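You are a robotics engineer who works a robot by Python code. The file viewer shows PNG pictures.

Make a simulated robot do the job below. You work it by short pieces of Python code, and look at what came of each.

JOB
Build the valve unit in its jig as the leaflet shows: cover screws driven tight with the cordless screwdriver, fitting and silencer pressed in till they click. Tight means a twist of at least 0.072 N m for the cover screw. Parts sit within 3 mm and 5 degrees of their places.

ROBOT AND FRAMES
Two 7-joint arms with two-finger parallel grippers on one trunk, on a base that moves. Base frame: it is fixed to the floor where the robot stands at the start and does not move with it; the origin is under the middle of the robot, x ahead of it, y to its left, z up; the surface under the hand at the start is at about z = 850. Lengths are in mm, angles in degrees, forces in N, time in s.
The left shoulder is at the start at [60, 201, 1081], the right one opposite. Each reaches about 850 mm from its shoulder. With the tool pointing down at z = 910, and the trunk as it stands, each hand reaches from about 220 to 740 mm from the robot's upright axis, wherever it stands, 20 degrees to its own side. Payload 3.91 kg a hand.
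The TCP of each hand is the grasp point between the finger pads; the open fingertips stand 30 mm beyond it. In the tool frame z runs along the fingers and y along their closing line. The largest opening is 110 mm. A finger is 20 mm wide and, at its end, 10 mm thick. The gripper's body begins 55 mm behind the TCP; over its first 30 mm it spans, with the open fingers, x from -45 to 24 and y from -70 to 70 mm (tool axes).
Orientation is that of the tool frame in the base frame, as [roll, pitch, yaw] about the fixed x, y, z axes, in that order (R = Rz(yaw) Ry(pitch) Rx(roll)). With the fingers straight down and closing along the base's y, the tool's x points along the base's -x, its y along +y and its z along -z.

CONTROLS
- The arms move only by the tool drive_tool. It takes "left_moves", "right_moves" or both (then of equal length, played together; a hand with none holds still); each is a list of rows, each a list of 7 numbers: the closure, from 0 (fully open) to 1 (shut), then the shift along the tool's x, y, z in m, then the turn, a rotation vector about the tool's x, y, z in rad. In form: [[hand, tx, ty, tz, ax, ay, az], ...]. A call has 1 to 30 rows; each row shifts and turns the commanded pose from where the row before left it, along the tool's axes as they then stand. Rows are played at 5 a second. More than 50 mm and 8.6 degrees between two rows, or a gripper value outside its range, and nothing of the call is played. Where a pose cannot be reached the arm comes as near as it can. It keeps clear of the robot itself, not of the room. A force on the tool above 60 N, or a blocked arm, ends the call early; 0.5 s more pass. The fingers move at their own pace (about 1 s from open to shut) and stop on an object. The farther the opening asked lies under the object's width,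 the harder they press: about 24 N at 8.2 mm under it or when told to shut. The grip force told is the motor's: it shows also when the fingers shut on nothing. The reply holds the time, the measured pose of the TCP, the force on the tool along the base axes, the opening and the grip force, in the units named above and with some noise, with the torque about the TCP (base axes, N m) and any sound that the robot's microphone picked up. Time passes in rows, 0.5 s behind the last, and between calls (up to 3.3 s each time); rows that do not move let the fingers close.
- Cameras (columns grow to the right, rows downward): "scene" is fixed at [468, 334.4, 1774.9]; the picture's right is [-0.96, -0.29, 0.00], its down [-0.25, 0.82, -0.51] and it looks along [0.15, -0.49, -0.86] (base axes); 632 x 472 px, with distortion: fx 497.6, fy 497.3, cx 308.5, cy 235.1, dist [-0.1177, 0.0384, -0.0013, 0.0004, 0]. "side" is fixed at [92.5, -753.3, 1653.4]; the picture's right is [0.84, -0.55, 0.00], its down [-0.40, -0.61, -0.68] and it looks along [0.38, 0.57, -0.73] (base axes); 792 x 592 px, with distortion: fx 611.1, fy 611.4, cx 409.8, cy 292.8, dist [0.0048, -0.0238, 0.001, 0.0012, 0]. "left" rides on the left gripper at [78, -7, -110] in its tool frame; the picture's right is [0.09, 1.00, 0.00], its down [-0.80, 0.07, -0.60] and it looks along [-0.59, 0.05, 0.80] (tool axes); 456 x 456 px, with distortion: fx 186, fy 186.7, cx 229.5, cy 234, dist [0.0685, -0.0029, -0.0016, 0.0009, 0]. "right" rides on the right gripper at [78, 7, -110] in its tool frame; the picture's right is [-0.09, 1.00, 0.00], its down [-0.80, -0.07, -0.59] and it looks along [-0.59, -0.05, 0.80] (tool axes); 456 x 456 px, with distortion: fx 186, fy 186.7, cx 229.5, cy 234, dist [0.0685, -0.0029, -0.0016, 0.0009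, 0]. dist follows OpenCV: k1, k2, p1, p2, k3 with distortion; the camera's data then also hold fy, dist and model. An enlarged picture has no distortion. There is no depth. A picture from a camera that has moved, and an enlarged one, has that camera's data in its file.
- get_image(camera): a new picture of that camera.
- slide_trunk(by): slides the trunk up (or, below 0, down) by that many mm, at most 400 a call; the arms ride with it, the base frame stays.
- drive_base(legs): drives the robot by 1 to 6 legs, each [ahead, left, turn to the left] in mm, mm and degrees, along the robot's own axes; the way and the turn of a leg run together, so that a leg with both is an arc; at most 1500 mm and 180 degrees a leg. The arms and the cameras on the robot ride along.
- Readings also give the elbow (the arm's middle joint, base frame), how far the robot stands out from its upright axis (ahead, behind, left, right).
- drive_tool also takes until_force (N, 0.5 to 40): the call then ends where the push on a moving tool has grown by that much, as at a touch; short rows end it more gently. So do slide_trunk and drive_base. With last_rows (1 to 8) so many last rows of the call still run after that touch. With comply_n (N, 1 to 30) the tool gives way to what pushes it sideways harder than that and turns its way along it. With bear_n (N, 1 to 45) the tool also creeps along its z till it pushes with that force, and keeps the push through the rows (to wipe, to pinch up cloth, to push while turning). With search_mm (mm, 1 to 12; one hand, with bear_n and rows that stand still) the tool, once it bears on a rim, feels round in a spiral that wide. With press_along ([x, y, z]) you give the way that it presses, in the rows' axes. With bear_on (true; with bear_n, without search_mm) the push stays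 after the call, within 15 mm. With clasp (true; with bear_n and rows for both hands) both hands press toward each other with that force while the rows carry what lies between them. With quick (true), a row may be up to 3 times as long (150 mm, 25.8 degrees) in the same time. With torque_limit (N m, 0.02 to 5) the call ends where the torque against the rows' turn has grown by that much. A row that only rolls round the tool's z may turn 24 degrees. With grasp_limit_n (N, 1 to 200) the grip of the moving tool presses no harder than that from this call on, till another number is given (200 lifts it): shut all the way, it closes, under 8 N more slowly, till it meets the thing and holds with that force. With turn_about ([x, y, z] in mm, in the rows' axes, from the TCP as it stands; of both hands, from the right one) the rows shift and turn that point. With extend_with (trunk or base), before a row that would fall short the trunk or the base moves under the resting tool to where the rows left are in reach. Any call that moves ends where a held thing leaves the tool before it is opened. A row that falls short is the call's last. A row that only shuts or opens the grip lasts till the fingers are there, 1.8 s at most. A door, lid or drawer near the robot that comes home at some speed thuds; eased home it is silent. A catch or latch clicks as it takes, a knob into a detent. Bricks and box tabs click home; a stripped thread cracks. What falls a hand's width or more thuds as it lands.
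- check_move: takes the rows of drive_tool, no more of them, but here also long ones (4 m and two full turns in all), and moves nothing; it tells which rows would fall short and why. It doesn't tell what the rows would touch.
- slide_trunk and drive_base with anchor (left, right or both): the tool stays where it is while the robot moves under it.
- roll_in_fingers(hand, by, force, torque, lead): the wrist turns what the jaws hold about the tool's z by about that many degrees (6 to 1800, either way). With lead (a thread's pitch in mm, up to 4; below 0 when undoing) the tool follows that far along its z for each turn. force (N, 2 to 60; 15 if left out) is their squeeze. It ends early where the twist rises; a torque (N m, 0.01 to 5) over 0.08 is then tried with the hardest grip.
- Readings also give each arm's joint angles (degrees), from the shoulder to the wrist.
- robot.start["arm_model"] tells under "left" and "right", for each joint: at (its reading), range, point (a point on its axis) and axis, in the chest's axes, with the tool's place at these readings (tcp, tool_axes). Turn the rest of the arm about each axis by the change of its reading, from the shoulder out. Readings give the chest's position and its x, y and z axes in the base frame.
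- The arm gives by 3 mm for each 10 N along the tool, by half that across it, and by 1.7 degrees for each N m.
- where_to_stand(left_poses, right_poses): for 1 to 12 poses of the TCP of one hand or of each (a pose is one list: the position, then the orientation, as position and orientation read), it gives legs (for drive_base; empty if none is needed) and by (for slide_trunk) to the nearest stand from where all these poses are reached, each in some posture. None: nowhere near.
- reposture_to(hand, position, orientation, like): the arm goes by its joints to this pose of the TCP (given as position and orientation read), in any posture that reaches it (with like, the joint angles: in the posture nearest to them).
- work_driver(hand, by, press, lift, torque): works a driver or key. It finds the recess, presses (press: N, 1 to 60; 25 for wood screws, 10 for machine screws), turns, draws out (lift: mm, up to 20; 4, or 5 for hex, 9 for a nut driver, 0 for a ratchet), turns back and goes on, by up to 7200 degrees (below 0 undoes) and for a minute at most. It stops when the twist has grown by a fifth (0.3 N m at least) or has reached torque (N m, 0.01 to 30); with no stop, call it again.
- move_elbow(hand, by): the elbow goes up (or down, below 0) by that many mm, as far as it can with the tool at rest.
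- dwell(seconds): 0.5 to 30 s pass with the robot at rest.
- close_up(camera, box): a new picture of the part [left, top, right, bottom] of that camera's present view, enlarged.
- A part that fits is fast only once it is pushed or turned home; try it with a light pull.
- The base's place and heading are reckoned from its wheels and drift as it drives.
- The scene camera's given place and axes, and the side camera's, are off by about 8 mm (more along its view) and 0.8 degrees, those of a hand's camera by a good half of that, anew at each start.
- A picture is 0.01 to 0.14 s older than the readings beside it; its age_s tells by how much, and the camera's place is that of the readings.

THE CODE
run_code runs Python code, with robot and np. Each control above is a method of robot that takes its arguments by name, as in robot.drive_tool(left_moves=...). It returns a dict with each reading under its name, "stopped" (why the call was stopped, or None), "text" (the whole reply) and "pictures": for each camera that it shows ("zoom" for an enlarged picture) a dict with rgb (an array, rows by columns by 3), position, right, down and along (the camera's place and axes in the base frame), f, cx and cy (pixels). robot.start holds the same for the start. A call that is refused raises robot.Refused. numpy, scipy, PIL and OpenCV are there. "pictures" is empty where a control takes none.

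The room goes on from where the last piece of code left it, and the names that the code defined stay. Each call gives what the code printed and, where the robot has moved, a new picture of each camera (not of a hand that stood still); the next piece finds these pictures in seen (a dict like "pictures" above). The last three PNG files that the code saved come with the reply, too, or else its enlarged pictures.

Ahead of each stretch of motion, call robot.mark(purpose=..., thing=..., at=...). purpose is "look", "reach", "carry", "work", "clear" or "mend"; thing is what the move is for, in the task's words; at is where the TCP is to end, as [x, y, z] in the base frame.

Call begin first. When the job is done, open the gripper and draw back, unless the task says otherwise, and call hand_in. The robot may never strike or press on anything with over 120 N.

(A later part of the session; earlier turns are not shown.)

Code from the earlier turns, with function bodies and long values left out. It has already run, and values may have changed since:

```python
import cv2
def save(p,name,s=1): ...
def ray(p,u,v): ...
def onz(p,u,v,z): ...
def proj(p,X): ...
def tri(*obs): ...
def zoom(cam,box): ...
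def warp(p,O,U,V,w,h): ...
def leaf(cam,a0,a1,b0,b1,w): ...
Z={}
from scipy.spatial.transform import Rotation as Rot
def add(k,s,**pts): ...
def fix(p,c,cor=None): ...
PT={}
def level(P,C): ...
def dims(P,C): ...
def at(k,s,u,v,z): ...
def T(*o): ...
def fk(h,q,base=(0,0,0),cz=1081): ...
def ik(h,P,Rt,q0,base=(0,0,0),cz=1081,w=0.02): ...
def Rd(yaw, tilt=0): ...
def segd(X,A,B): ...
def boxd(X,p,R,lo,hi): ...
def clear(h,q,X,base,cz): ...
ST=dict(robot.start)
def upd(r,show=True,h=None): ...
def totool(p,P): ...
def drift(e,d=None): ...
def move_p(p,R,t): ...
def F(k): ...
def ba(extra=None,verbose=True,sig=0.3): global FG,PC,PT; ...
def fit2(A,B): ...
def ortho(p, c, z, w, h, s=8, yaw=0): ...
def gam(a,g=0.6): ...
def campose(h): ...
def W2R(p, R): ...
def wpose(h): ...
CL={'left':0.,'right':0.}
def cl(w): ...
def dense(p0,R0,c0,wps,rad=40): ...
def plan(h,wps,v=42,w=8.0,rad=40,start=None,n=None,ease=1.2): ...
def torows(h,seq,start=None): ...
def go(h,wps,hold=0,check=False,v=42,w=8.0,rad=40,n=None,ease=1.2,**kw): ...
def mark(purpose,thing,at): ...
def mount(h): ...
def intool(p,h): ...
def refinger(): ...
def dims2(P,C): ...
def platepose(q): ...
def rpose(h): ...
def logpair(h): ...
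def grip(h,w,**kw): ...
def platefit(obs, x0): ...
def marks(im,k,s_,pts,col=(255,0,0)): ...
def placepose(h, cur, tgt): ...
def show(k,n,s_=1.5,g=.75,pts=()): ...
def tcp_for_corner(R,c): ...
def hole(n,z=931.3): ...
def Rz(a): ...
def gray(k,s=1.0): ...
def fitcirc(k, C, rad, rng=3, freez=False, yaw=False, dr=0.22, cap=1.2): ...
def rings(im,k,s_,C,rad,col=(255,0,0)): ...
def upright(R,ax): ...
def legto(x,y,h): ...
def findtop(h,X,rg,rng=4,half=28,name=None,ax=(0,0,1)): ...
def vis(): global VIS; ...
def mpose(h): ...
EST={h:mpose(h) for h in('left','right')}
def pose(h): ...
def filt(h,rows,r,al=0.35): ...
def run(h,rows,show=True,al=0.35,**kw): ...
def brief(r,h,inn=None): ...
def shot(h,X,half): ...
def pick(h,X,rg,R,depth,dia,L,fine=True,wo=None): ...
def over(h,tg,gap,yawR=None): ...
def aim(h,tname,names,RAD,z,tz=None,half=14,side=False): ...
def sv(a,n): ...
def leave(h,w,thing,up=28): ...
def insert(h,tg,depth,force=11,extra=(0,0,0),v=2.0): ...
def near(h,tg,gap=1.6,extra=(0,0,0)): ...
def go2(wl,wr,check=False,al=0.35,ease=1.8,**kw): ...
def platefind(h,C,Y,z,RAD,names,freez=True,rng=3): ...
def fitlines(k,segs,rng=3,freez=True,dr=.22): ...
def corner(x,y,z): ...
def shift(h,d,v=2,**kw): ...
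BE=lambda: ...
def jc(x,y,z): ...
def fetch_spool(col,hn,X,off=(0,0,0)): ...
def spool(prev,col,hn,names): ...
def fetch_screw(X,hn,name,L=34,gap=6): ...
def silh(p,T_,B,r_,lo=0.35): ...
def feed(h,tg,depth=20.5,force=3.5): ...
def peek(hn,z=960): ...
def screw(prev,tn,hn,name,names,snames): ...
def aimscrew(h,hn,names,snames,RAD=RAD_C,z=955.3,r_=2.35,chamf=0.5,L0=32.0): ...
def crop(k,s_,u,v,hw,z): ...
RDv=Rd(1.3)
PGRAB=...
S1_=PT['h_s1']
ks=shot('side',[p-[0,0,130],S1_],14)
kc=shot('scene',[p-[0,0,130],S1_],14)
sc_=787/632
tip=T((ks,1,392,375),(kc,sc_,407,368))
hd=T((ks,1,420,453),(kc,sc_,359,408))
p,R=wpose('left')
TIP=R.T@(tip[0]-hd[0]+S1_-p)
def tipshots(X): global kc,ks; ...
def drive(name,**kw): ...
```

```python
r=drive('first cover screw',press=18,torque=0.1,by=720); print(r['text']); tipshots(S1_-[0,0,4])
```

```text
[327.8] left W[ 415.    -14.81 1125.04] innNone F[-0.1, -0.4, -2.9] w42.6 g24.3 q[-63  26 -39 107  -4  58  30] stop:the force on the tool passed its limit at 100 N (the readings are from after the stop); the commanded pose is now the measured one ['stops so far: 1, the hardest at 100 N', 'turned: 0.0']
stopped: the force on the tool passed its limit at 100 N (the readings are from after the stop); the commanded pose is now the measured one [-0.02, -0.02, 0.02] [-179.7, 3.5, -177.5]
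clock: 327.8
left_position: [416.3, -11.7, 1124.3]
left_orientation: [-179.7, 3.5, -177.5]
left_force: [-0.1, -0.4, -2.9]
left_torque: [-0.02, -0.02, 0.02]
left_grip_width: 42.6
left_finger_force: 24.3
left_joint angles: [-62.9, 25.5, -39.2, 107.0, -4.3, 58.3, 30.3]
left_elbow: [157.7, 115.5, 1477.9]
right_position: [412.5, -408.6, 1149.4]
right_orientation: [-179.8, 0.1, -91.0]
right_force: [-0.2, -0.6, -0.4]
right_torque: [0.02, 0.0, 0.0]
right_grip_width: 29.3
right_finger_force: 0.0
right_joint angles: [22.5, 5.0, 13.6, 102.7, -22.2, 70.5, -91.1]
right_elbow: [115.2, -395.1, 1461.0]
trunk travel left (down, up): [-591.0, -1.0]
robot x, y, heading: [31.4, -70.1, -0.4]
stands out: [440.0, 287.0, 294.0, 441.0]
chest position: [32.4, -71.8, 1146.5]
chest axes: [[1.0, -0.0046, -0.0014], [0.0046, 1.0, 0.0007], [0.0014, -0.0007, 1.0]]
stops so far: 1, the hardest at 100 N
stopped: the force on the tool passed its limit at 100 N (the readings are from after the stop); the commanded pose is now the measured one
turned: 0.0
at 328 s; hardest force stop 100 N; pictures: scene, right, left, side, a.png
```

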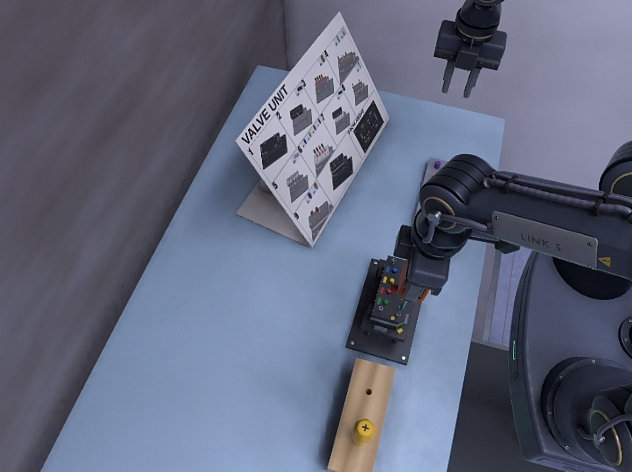

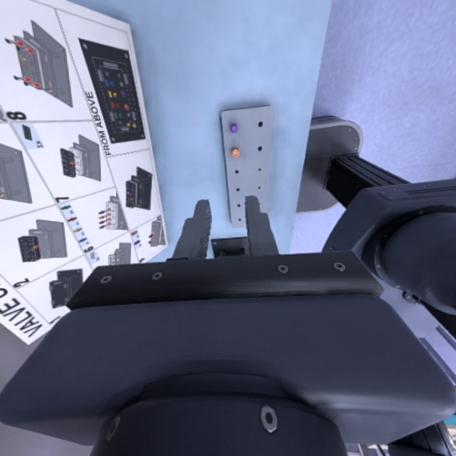

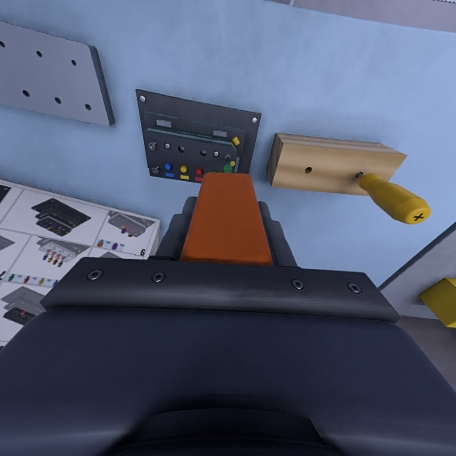

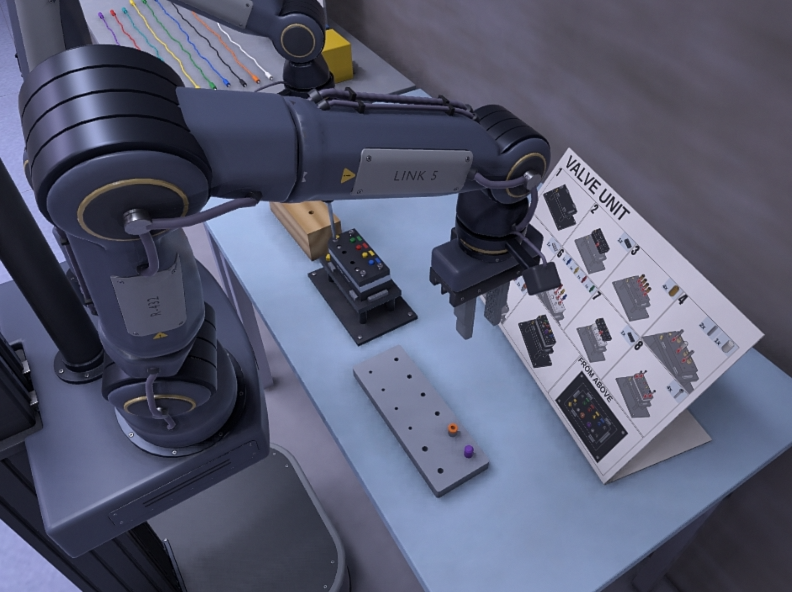

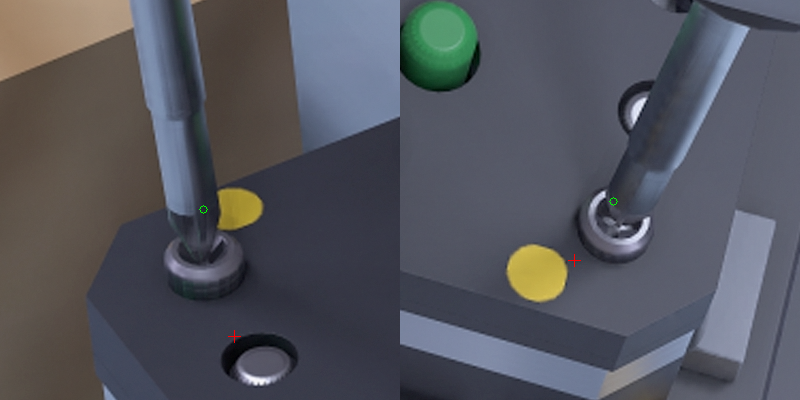

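```python
p,R=wpose('left'); mark('mend','cordless screwdriver',[437,121,1040])
Q,t=drift(2); a,b=mpose('left')[0],rpose('left')[0]; EST['left']=((a+b)/2,EST['left'][1]); p,R=wpose('left')
r=go('left',[(p+[0,0,14],R,None,6),([424,-12,1158],RDv)],v=12,ease=1.5)
p,R=wpose('left'); ks=shot('side',[p-[0,0,120],S1_],14); kc=shot('scene',[p-[0,0,110],S1_],14); kl=shot('left',[p-[0,0,175],p+[0,0,20]],30)
sv(np.hstack([gam(Z[ks]['rgb'],.8)[:,150:650],cv2.resize(gam(Z[kc]['rgb'],.8),(787,588))[:,150:650],cv2.resize(gam(Z[kl]['rgb'],.8),(588,588))[:,44:544]]),'a.png')
k=shot('scene',S1_-[0,0,4],8); k2=shot('side',S1_-[0,0,4],10); sv(np.hstack([gam(Z[k]['rgb'],.8)[86:386,166:466],gam(Z[k2]['rgb'],.8)[144:444,246:546]]),'b.png')
```

```text
[329.4] left W[ 423.99  -11.96 1157.87] inn[-0.02  0.12 -0.36] F[0.5, -0.2, -2.7] w42.6 g24.4 q[-61  25 -38 100  -3  68  27] stop:None ['stops so far: 1, the hardest at 100 N']
at 329 s; pictures: scene, left, side, a.png, b.png
```

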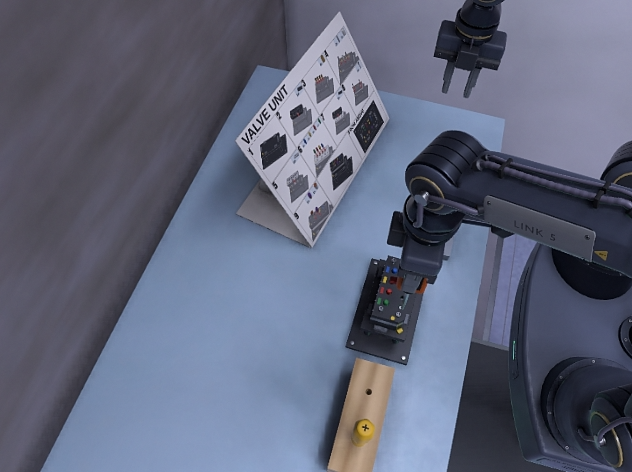

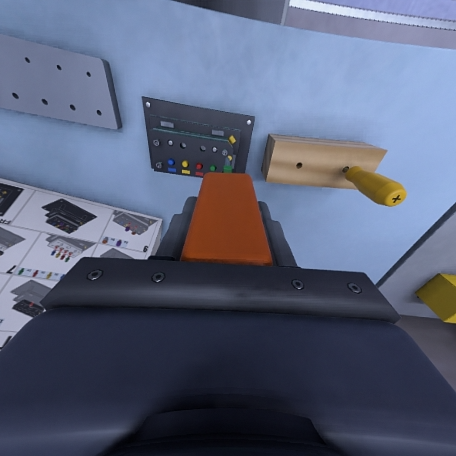

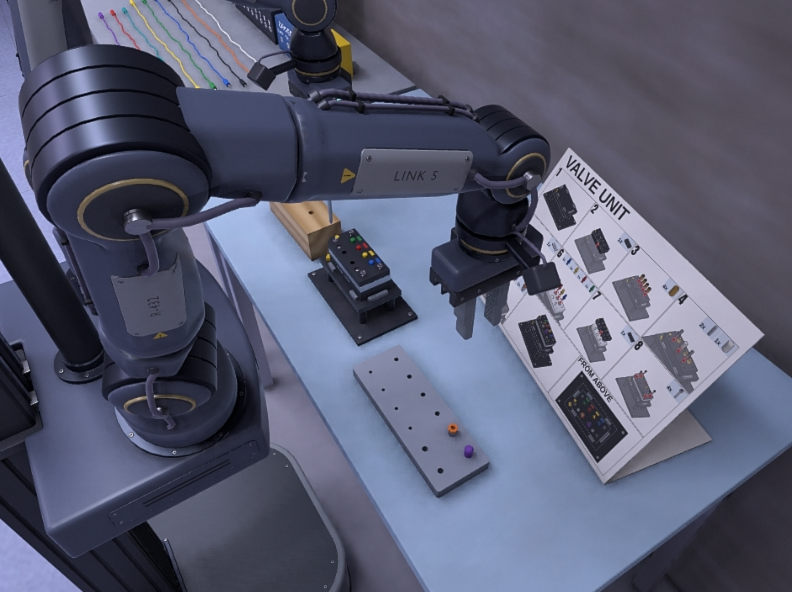

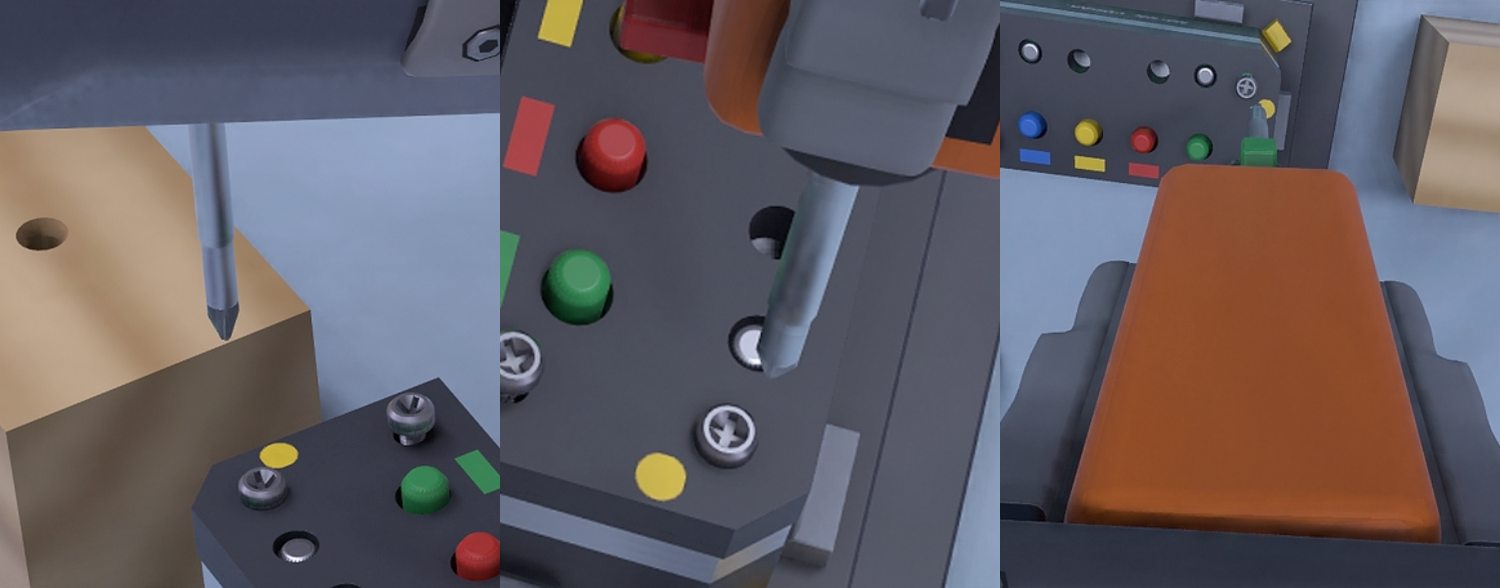

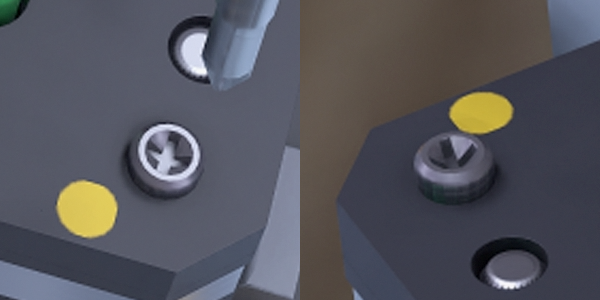

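```python
tip=T((ks,1,377,340),(kc,787/632,422,376)); print(tip)
print(T((ks,1,412,478),(kc,787/632,379,429)))
print(wpose('left'), EST['left'], mpose('left'))
print(TIP, PGRAB)
```

```text
(array([416.82, -10.12, 991.51]), [0.47, 0.47])
(array([419.  , -14.38, 959.82]), [0.25, 0.25])
(array([ 423.99,  -11.96, 1157.87]), array([[-1.  , -0.02, -0.  ],
       [-0.02,  1.  ,  0.  ],
       [ 0.  ,  0.  , -1.  ]])) (array([ 424.78,   -8.98, 1157.87]), array([[-1.  , -0.03, -0.  ],
       [-0.03,  1.  ,  0.  ],
       [ 0.  ,  0.  , -1.  ]])) (array([ 424.75,   -8.89, 1157.64]), array([[-1.  , -0.03, -0.  ],
       [-0.03,  1.  ,  0.  ],
       [ 0.  ,  0.  , -1.  ]]))
[  3.64   1.43 181.18] (array([ 438.92,  119.45, 1036.76]), array([[-1.  , -0.02, -0.  ],
       [-0.02,  1.  ,  0.  ],
       [ 0.  ,  0.  , -1.  ]]))
at 329 s; pictures: none, as the robot has not moved
```

```python
p,R=wpose('left'); tip=T((ks,1,377,340),(kc,787/632,422,376))[0]; print('TIP now',R.T@(tip-p))
a=robot.get_image(camera='side')['pictures']['side']['rgb']; sv(gam(a,.8),'s.png')
a=robot.get_image(camera='scene')['pictures']['scene']['rgb']; sv(gam(a,.8),'c.png')
k=shot('side',np.array([[424,-12,980],[424,-12,1260]]),40); show(k,'z.png',1.3)
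print(ST['left_position'],ST['left_orientation'],ST['left_joint angles'])
```

```text
TIP now [  7.07   1.84 166.37]
[423.8, -8.3, 1157.6] [179.9, -0.1, -178.2] [-60.9, 25.1, -38.5, 99.7, -3.2, 68.5, 27.4]
at 329 s; pictures: s.png, c.png, z.png
```

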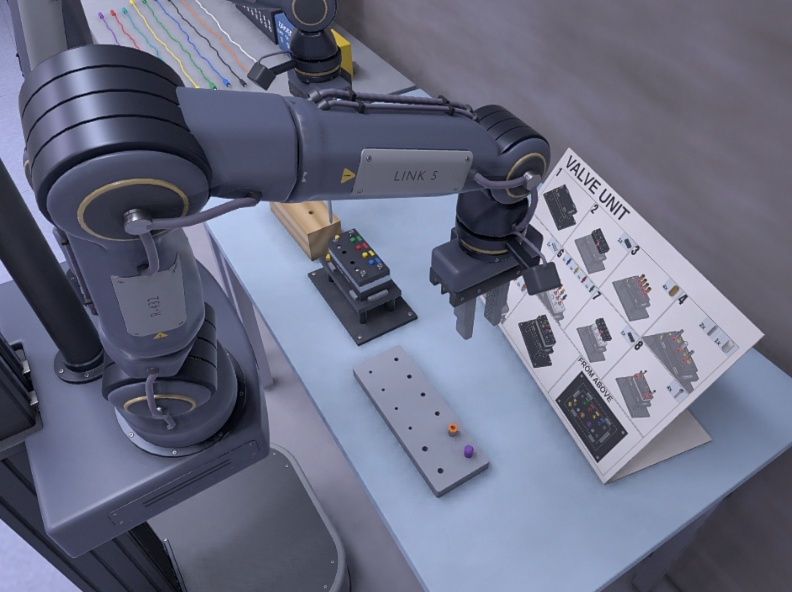

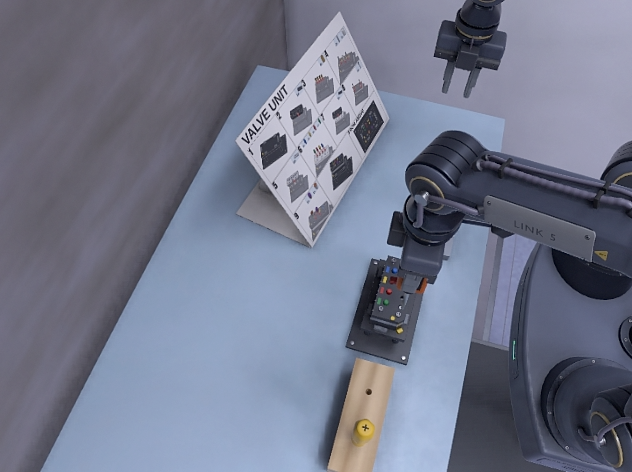

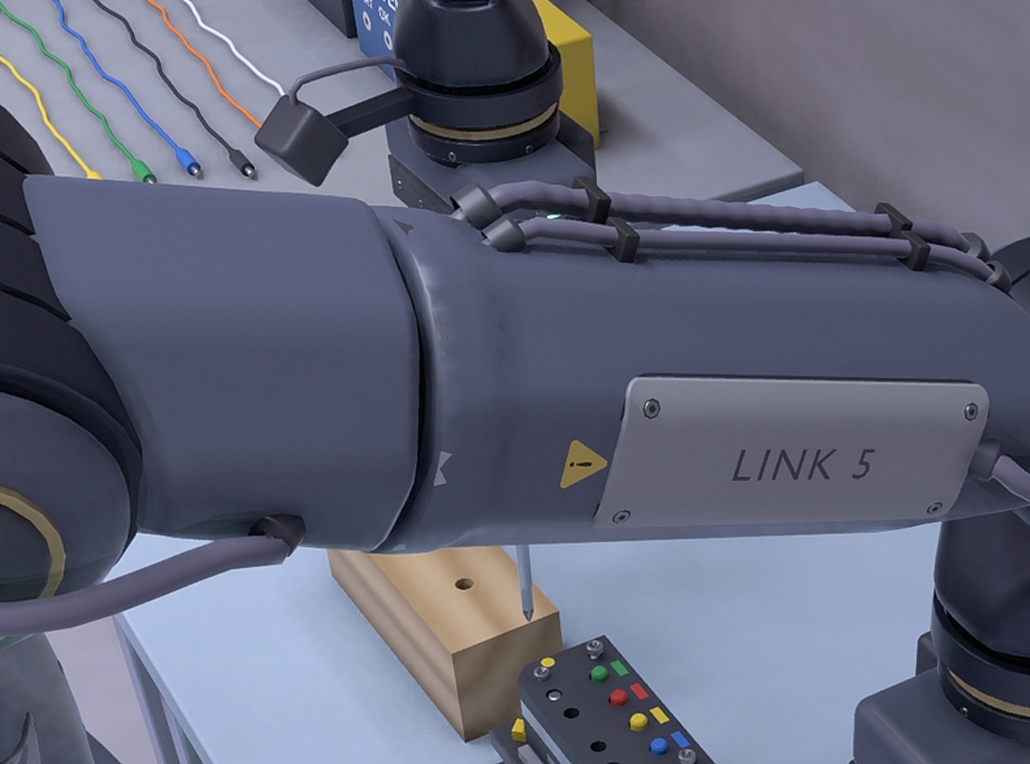

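```python
p,R=wpose('left'); TIP=R.T@(tip-p)
AXd=TIP-np.array([2.3,1.2,5.]); AXd/=np.linalg.norm(AXd)
Ru=upright(RDv,-AXd); print(Ru@AXd, Rot.from_matrix(Ru).as_euler('xyz',degrees=True))
SH=np.array([436.6,120.7,920.2])
P=SH+[0,0,8]-Ru@TIP
mark('mend','cordless screwdriver',P-[0,0,72])
r=go('left',[(np.array([P[0]-2,P[1]-25,p[2]-12]),Ru,None,25),(P+[0,0,12],Ru,None,8),(P,Ru)],v=30)
tipshots(SH)
```

```text
[-0.  0. -1.] [-179.77    1.69 -178.7 ]
[331.2] left W[ 438.57  119.45 1094.51] inn[-0.59 -0.35 -0.58] F[0.1, 0.0, -3.1] w42.6 g24.3 q[-45  20 -43 110  -8  54  10] stop:None ['stops so far: 1, the hardest at 100 N']
at 331 s; pictures: scene, left, side, a.png
```

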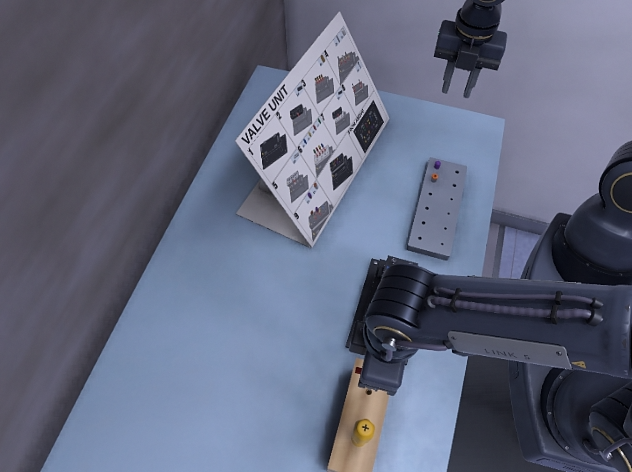

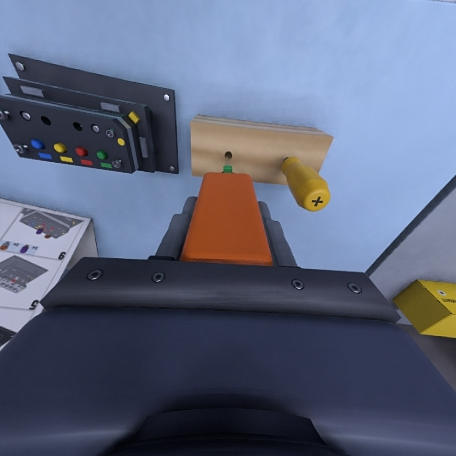

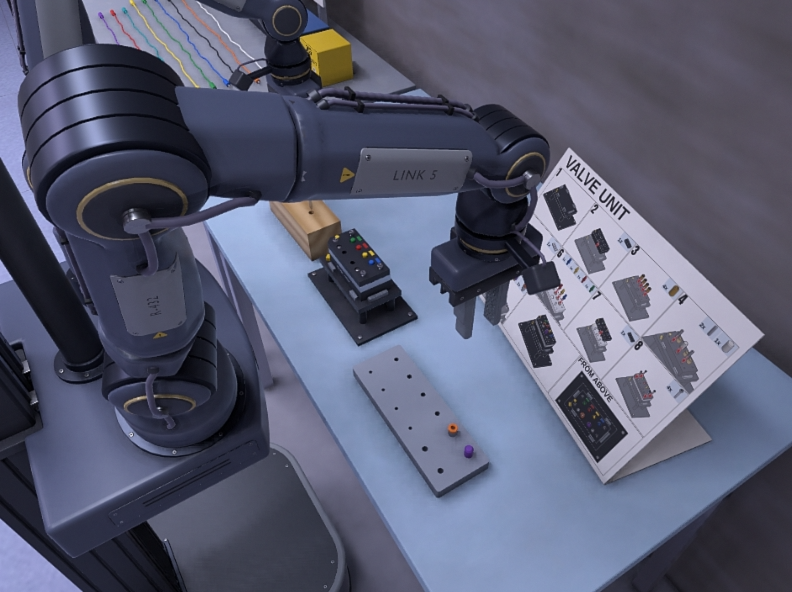

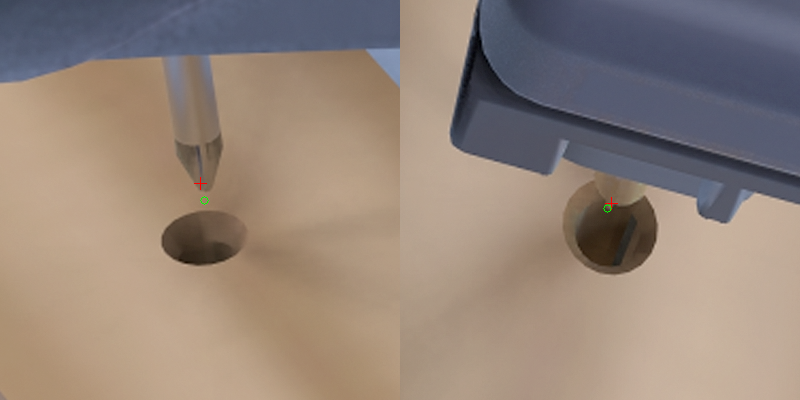

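```python
k=shot('left',SH+[0,0,4],22); p,R=wpose('left'); im=show(k,'z.png',1.5,.75,pts=[p+R@TIP,SH])
print(at(ks,1,196+205,94+238,920.2),at(kc,1,116+610-400,36+226,920.2))
print(T((ks,1,196+206,94+191),(kc,1,116+619-400,36+200)))
```

```text
[435.84 120.57 920.2 ] [435.69 121.32 920.2 ]
(array([436.1 , 119.95, 927.89]), [0.51, 0.51])
at 331 s; pictures: z.png
```

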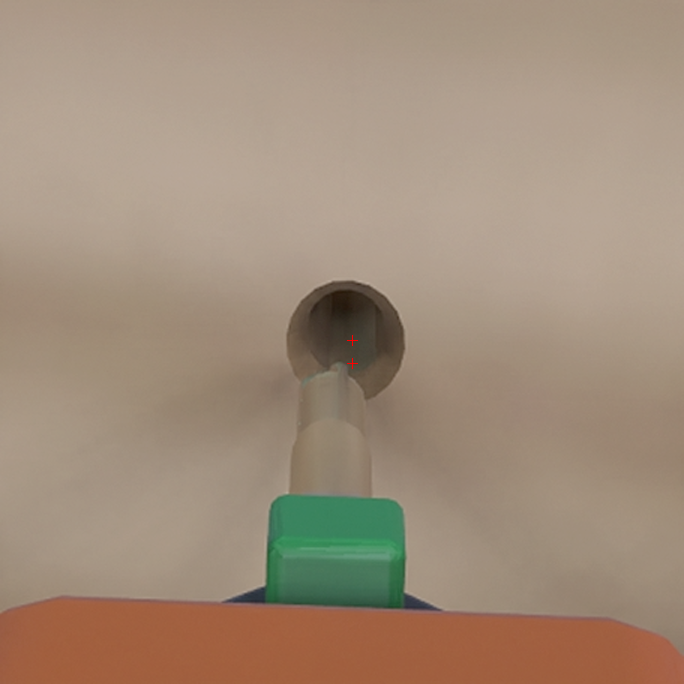

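```python
p,R=wpose('left'); P=p+[-0.2,0.6,0]
mark('mend','cordless screwdriver',P-[0,0,72])
seq=plan('left',[(P-[0,0,5],R,None,1),(P-[0,0,66],R)],v=5,ease=1.0)
seq+=[(P-[0,0,66+1.5*i],R,CL['left']) for i in range(1,7)]
r=run('left',torows('left',seq),al=0.0,until_force=3.5)
print(r['left_torque'], wpose('left')[0]+R@TIP)
```

```text
[336.1] left W[ 438.37  120.05 1022.46] inn[1.42 0.39 0.  ] F[0.1, 0.4, -2.7] w42.3 g23.9 q[-38  30 -40 115  -2  41   4] stop:stopped in row 21 (left hand): the force on the tool changed by as much as was asked; the commanded pose now lies on the row's line, as far along as the tool got ['stops so far: 1, the hardest at 100 N']
[0.02, 0.06, -0.03] [436.19 121.32 855.96]
at 336 s; pictures: scene, left, side
```

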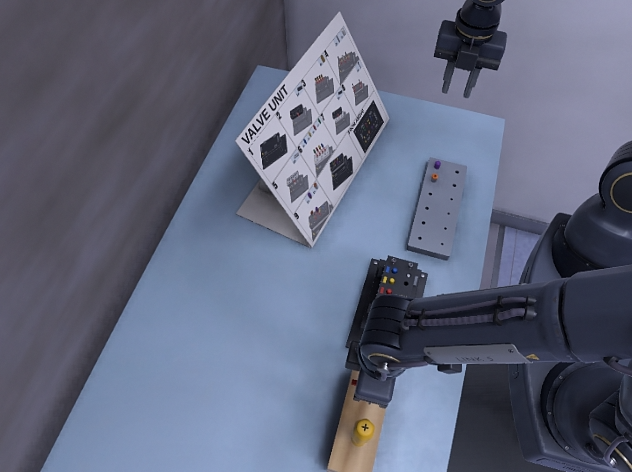

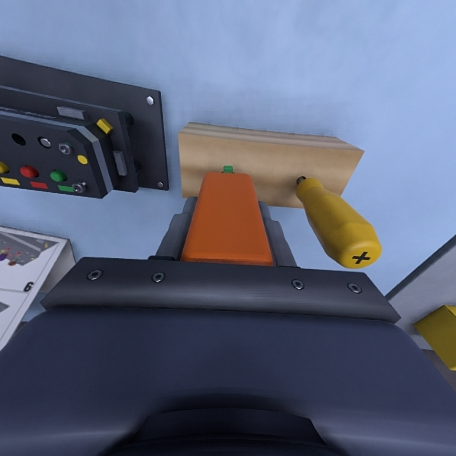

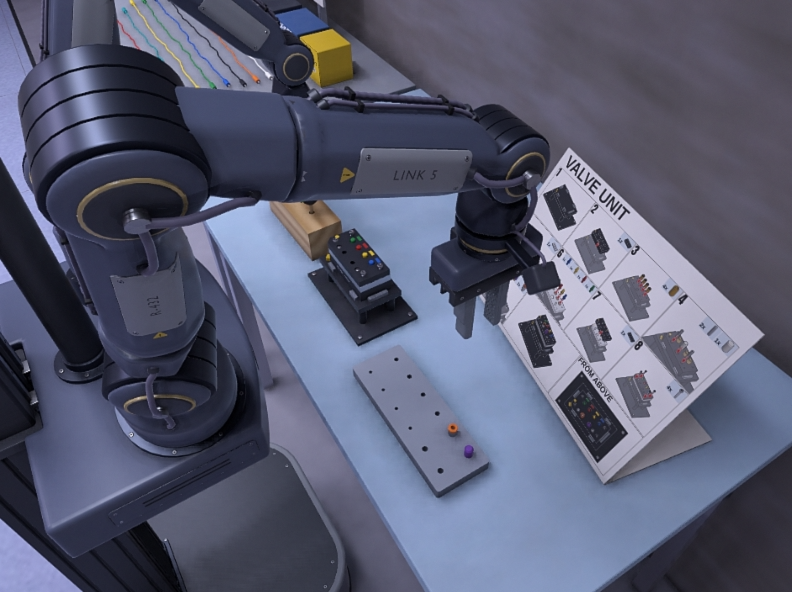

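```python
P=np.array([436.6,120.2,1051.]); mark('mend','cordless screwdriver',P)
r=grip('left',56)
r=go('left',[(P,RDv)],v=12)
k=shot('left',np.array([[436.6,120.7,925],[415,99,1076],[415,142,1076]]),20); show(k,'z.png',1.5)
```

```text
[337.0] left W[ 438.54  119.67 1022.51] inn[ 0.49 -1.06  0.12] F[-0.39, 0.3, -1.34] w56.5 g0.1 q[-38  29 -41 115  -2  40   4] stop:None ['stops so far: 1, the hardest at 100 N']
[338.1] left W[ 436.59  120.9  1050.75] inn[-0.04  1.99 -0.71] F[0.4, -0.2, -0.1] w56.5 g0.0 q[-41  26 -42 113  -4  48   6] stop:None ['stops so far: 1, the hardest at 100 N']
at 338 s; pictures: scene, left, side, z.png
```

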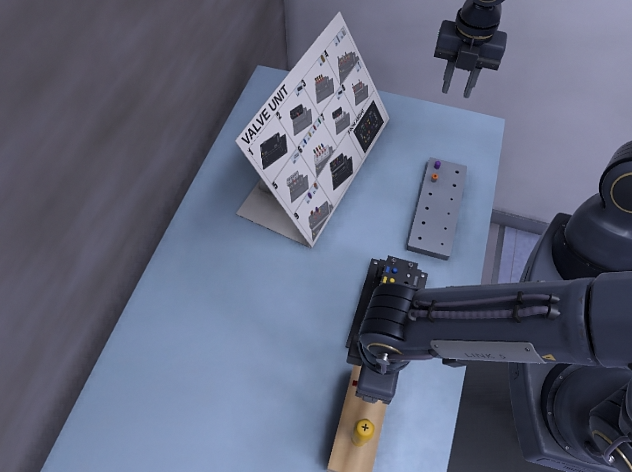

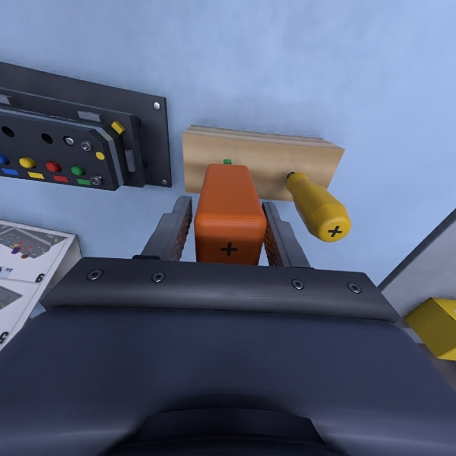

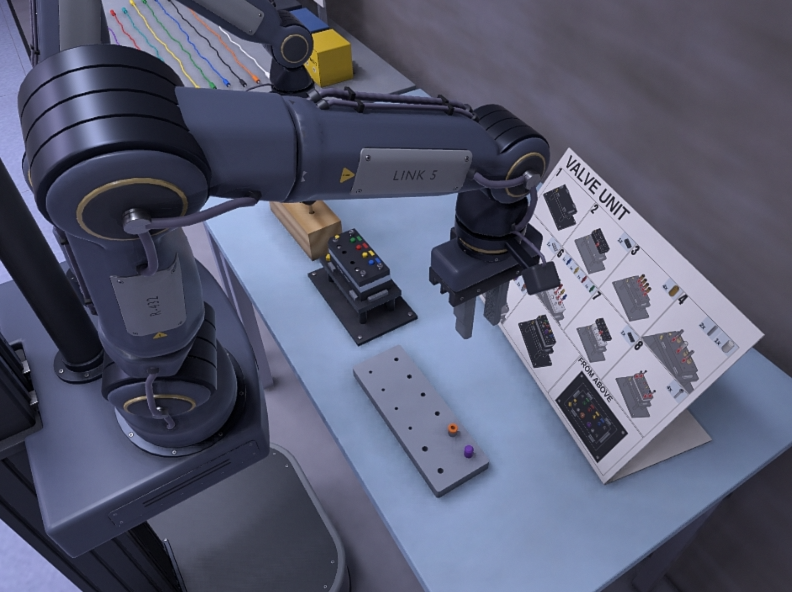

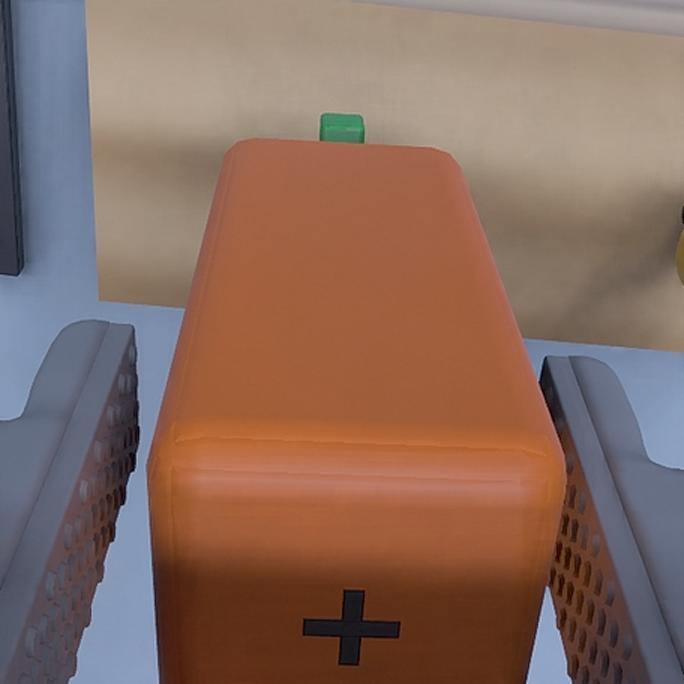

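```python
c=at(k,1.5,351.5,628,1075.8); p,R=wpose('left'); print(c,R.T@(c-p))
a=at(k,1.5,303,626,1075.8); b=at(k,1.5,400,630,1075.8); print(np.degrees(np.arctan2((b-a)[1],(b-a)[0]))-90)
a=at(k,1.5,170,468,1075.3); b=at(k,1.5,535,484,1075.3); print(a,b,np.degrees(np.arctan2((b-a)[1],(b-a)[0]))-90)
```

```text
[ 433.21  122.8  1075.8 ] [  3.32   1.98 -25.05]
2.8962008070332956
[ 415.8   103.88 1075.3 ] [ 413.94  138.11 1075.3 ] 3.112536277007905
at 338 s; pictures: none, as the robot has not moved
```

```python
Rg=Rd(2.5,0.8); print(Rg[:,2])
P=np.array([433.8,121.6,1051.]); mark('mend','cordless screwdriver',P)
r=go('left',[(P,Rg,cl(49))],v=4,al=0.2)
r=grip('left',0)
k=shot('left',np.array([[436.6,120.7,925],[415,99,1076],[415,142,1076]]),20); show(k,'z.png',1.5); print(r['left_torque'])
```

```text
[ 0.01  0.   -1.  ]
[339.1] left W[ 433.81  121.7  1050.95] inn[ 0.03  0.51 -0.26] F[-0.8, -0.5, 0.5] w49.6 g0.2 q[-42  26 -43 114  -4  47   7] stop:None ['stops so far: 1, the hardest at 100 N']
[340.4] left W[ 433.96  121.31 1050.72] inn[ 0.45 -1.11 -0.64] F[-0.1, -0.37, -0.06] w42.1 g23.6 q[-41  26 -43 114  -4  47   7] stop:None ['stops so far: 1, the hardest at 100 N']
[-0.08, -0.03, -0.02]
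at 340 s; pictures: scene, left, side, z.png
```

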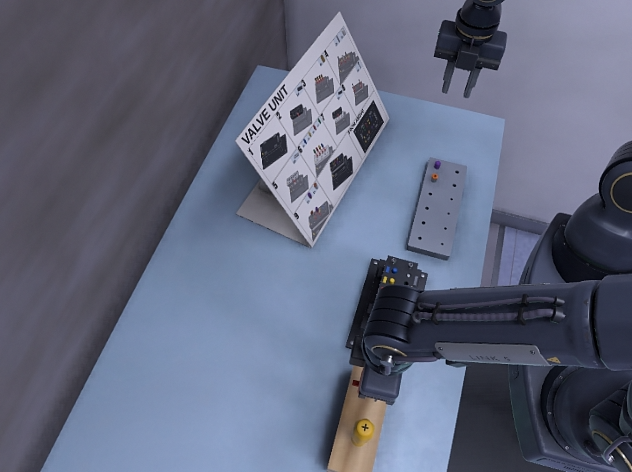

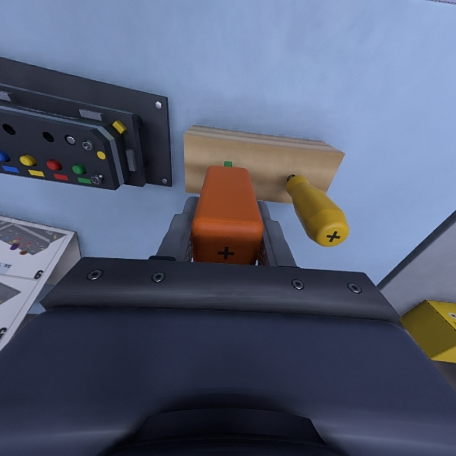

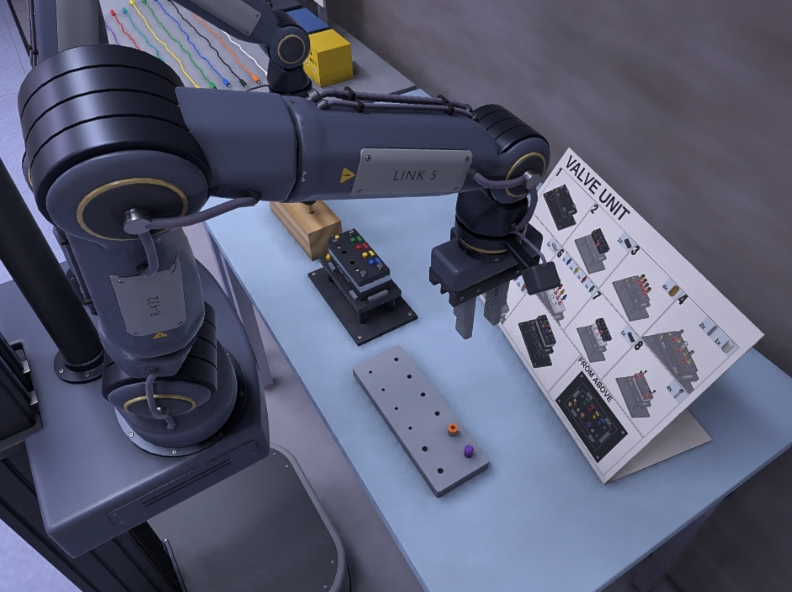

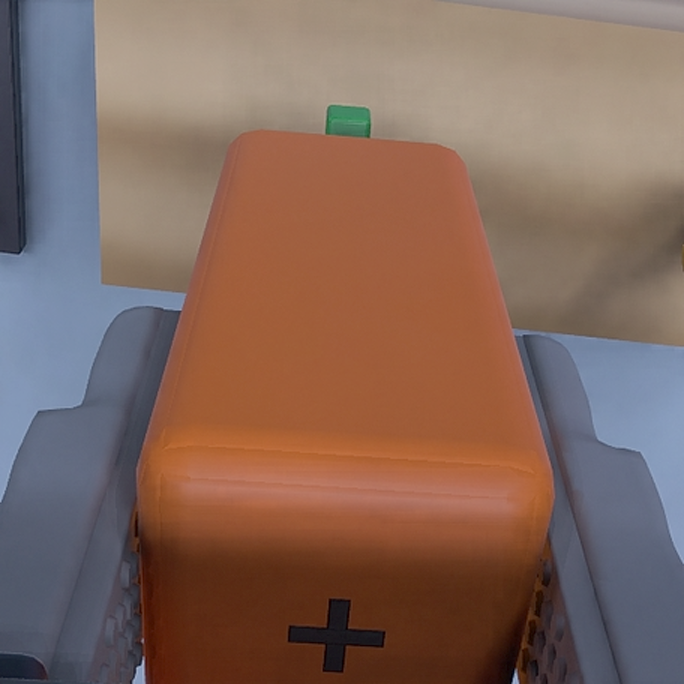

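```python
p,R=wpose('left'); TIP=np.array([0.2,0,p[2]-856.0]); print(TIP)
RDv=Rd(1.5)
X=PT['h_s3']+np.array([-0.8,0,0]); X[2]=963.2; print(X)
P=X+[0,0,9]-RDv@TIP
mark('carry','cordless screwdriver',P)
r=go('left',[(p-R[:,2]*72,R,None,8),(p+[0,-5,138],RDv,None,25),(P+[0,0,20],RDv,None,14),(P,RDv)],v=30)
tipshots(X)
k=shot('left',X+[0,0,3],20); p,R=wpose('left'); im=show(k,'z.png',1.5,.75,pts=[p+R@TIP,X])
```

```text
[  0.2    0.   194.72]
[ 448.78 -115.03  963.2 ]
[343.6] left W[ 449.21 -115.04 1166.8 ] inn[ 0.64 -0.04 -0.37] F[0.0, -0.1, -3.2] w42.1 g23.8 q[-61  39 -33  83   3  74  34] stop:None ['stops so far: 1, the hardest at 100 N']
at 344 s; pictures: scene, left, side, a.png, z.png
```

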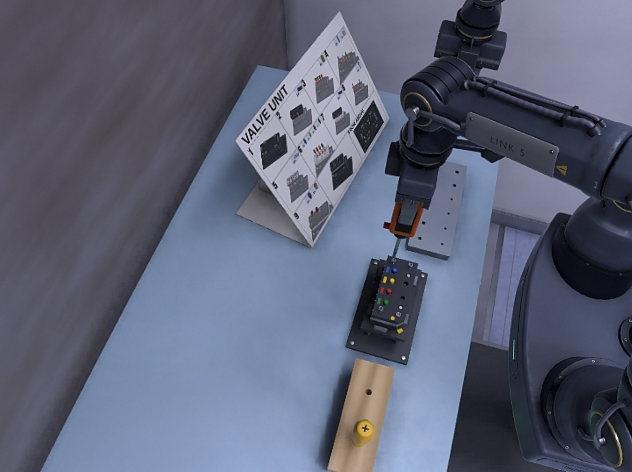

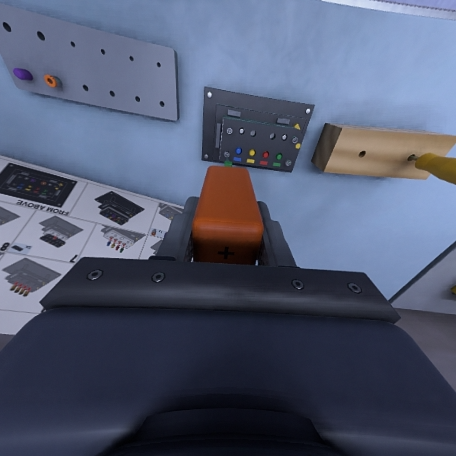

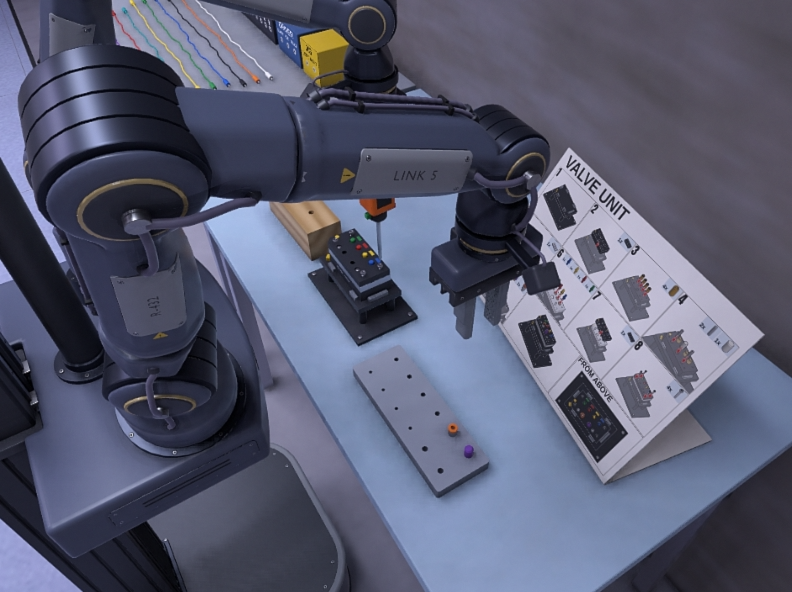

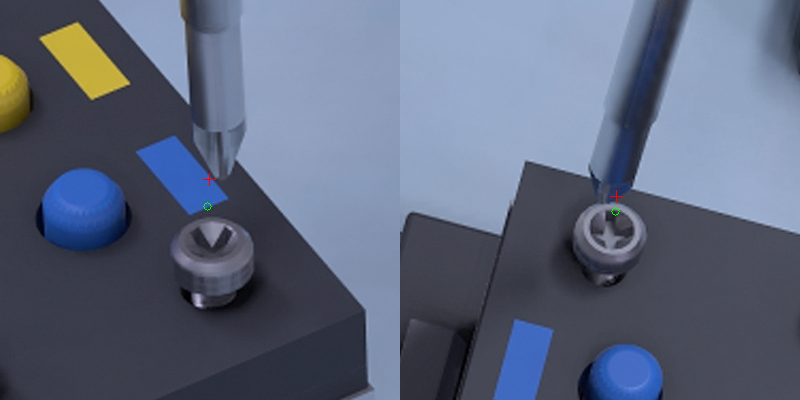

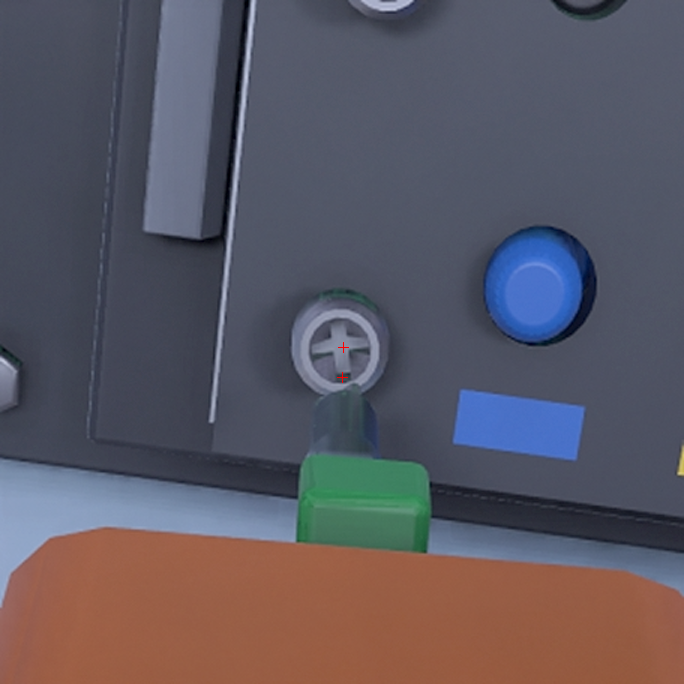

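```python
def rel(st,sh,ct,ch,lt=None,lh=None):
    S=lambda q:(ks,1,196+q[0],94+q[1]); C=lambda q:(kc,1,116+q[0]-400,36+q[1]); L=lambda q:(k,1.5,q[0],q[1])
    out=[]
    for nm,a,b in(('side+scene',[S(st),C(ct)] if ct else None,[S(sh),C(ch)] if ch else None),('side+left',[S(st),L(lt)] if lt else None,[S(sh),L(lh)] if lh else None)):
        if a and b:
            t,e1=T(*a); h,e2=T(*b); print(nm,'tip',t,e1,'head',h,e2,'tip-head',t-h); out.append((t,h))
    return out
o=rel((221,178),(212,238),(603,205),(609,228),(350,388),(340,349))
```

```text
side+scene tip [ 450.69 -113.97  971.17] [0.3, 0.3] head [ 448.96 -114.91  963.94] [0.07, 0.07] tip-head [1.73 0.94 7.23]
side+left tip [ 450.5  -114.3   971.49] [0.32, 0.32] head [ 448.73 -115.34  964.4 ] [0.07, 0.07] tip-head [1.77 1.04 7.08]
at 344 s; pictures: none, as the robot has not moved
```

```python
p,R=wpose('left'); t=(o[0][0]+o[1][0])/2; h=(o[0][1]+o[1][1])/2; TIP=R.T@(t-p); print(TIP)
mark('carry','cordless screwdriver',p+(h-t)+[0,0,5])
r=shift('left',h-t+[0,0,5])
X=h.copy(); tipshots(X)
k=shot('left',X+[0,0,3],20); p,R=wpose('left'); im=show(k,'z.png',1.5,.75,pts=[p+R@TIP,X])
```

```text
[ -1.24   0.87 195.47]
[345.1] left W[ 447.46 -116.03 1164.64] inn[ 1.7  -0.3   0.51] F[-0.5, 0.2, -3.6] w42.1 g23.8 q[-61  39 -33  83   3  74  34] stop:None ['stops so far: 1, the hardest at 100 N']
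at 345 s; pictures: scene, side, a.png, z.png
```

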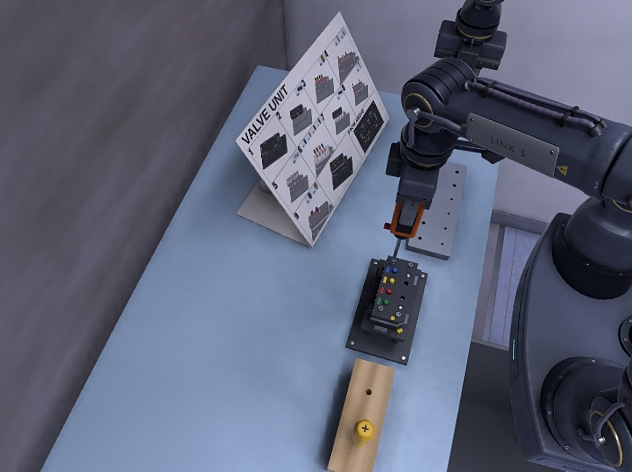

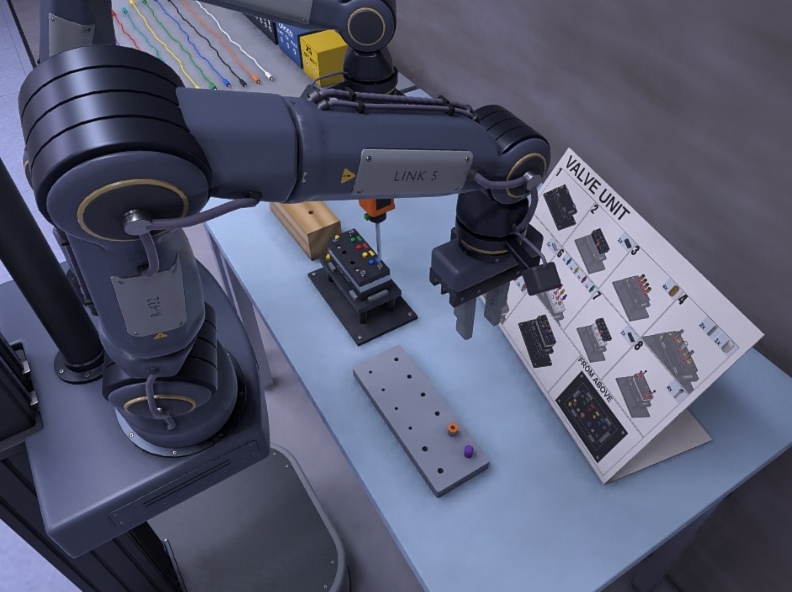

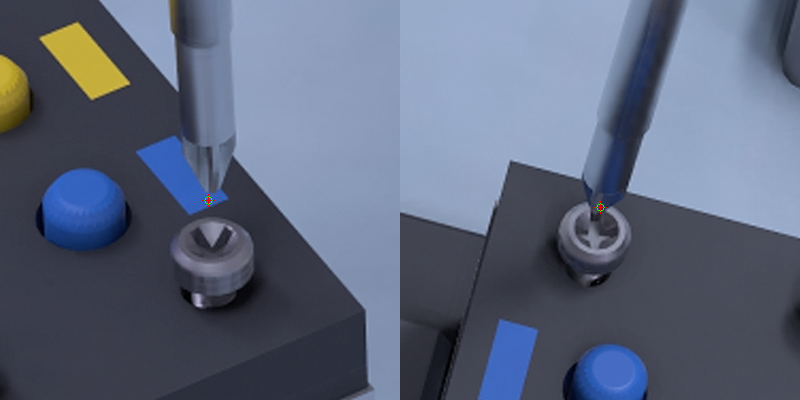

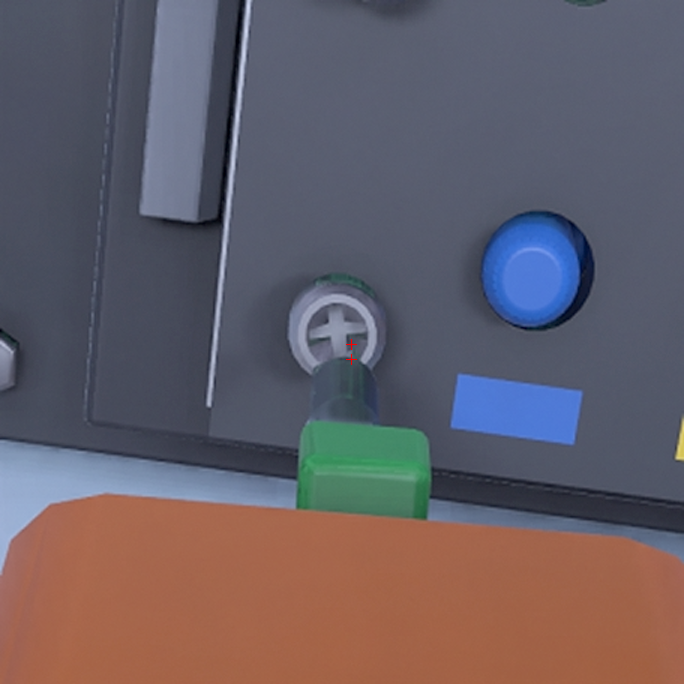

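```python
r=drive('cover screw',press=14,torque=0.10); R_s3=r
print([l for l in r['text'].split('\n') if not l.startswith(('right','chest','stands','trunk'))])
tipshots(X)
k=shot('left',X+[0,0,3],20); p,R=wpose('left'); im=show(k,'z.png',1.5,.75,pts=[p+R@TIP,X]); print(p+R@TIP)
```

```text
[371.4] left W[ 447.48 -118.95 1153.34] innNone F[-0.8, 0.3, -2.8] w42.1 g23.3 q[-61  40 -32  84   3  72  34] stop:the bit climbs out: the screw is home, or wants a harder push ['stops so far: 1, the hardest at 100 N', 'turned: 0.0']
stopped: the bit climbs out: the screw is home, or wants a harder push [0.01, -0.02, -0.01] [179.5, 0.0, -178.0]
['clock: 371.4', 'left_position: [450.2, -114.5, 1153.5]', 'left_orientation: [179.5, 0.0, -178.0]', 'left_force: [-0.8, 0.3, -2.8]', 'left_torque: [0.01, -0.02, -0.01]', 'left_grip_width: 42.1', 'left_finger_force: 23.3', 'left_joint angles: [-60.9, 39.7, -32.0, 84.4, 2.9, 72.1, 34.3]', 'left_elbow: [193.1, 40.5, 1457.6]', 'robot x, y, heading: [31.4, -70.1, -0.4]', 'stops so far: 1, the hardest at 100 N', 'turned: 0.0', 'stopped: the bit climbs out: the screw is home, or wants a harder push']
[ 448.66 -116.39  957.88]
at 371 s; pictures: scene, right, left, side, a.png, z.png
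```

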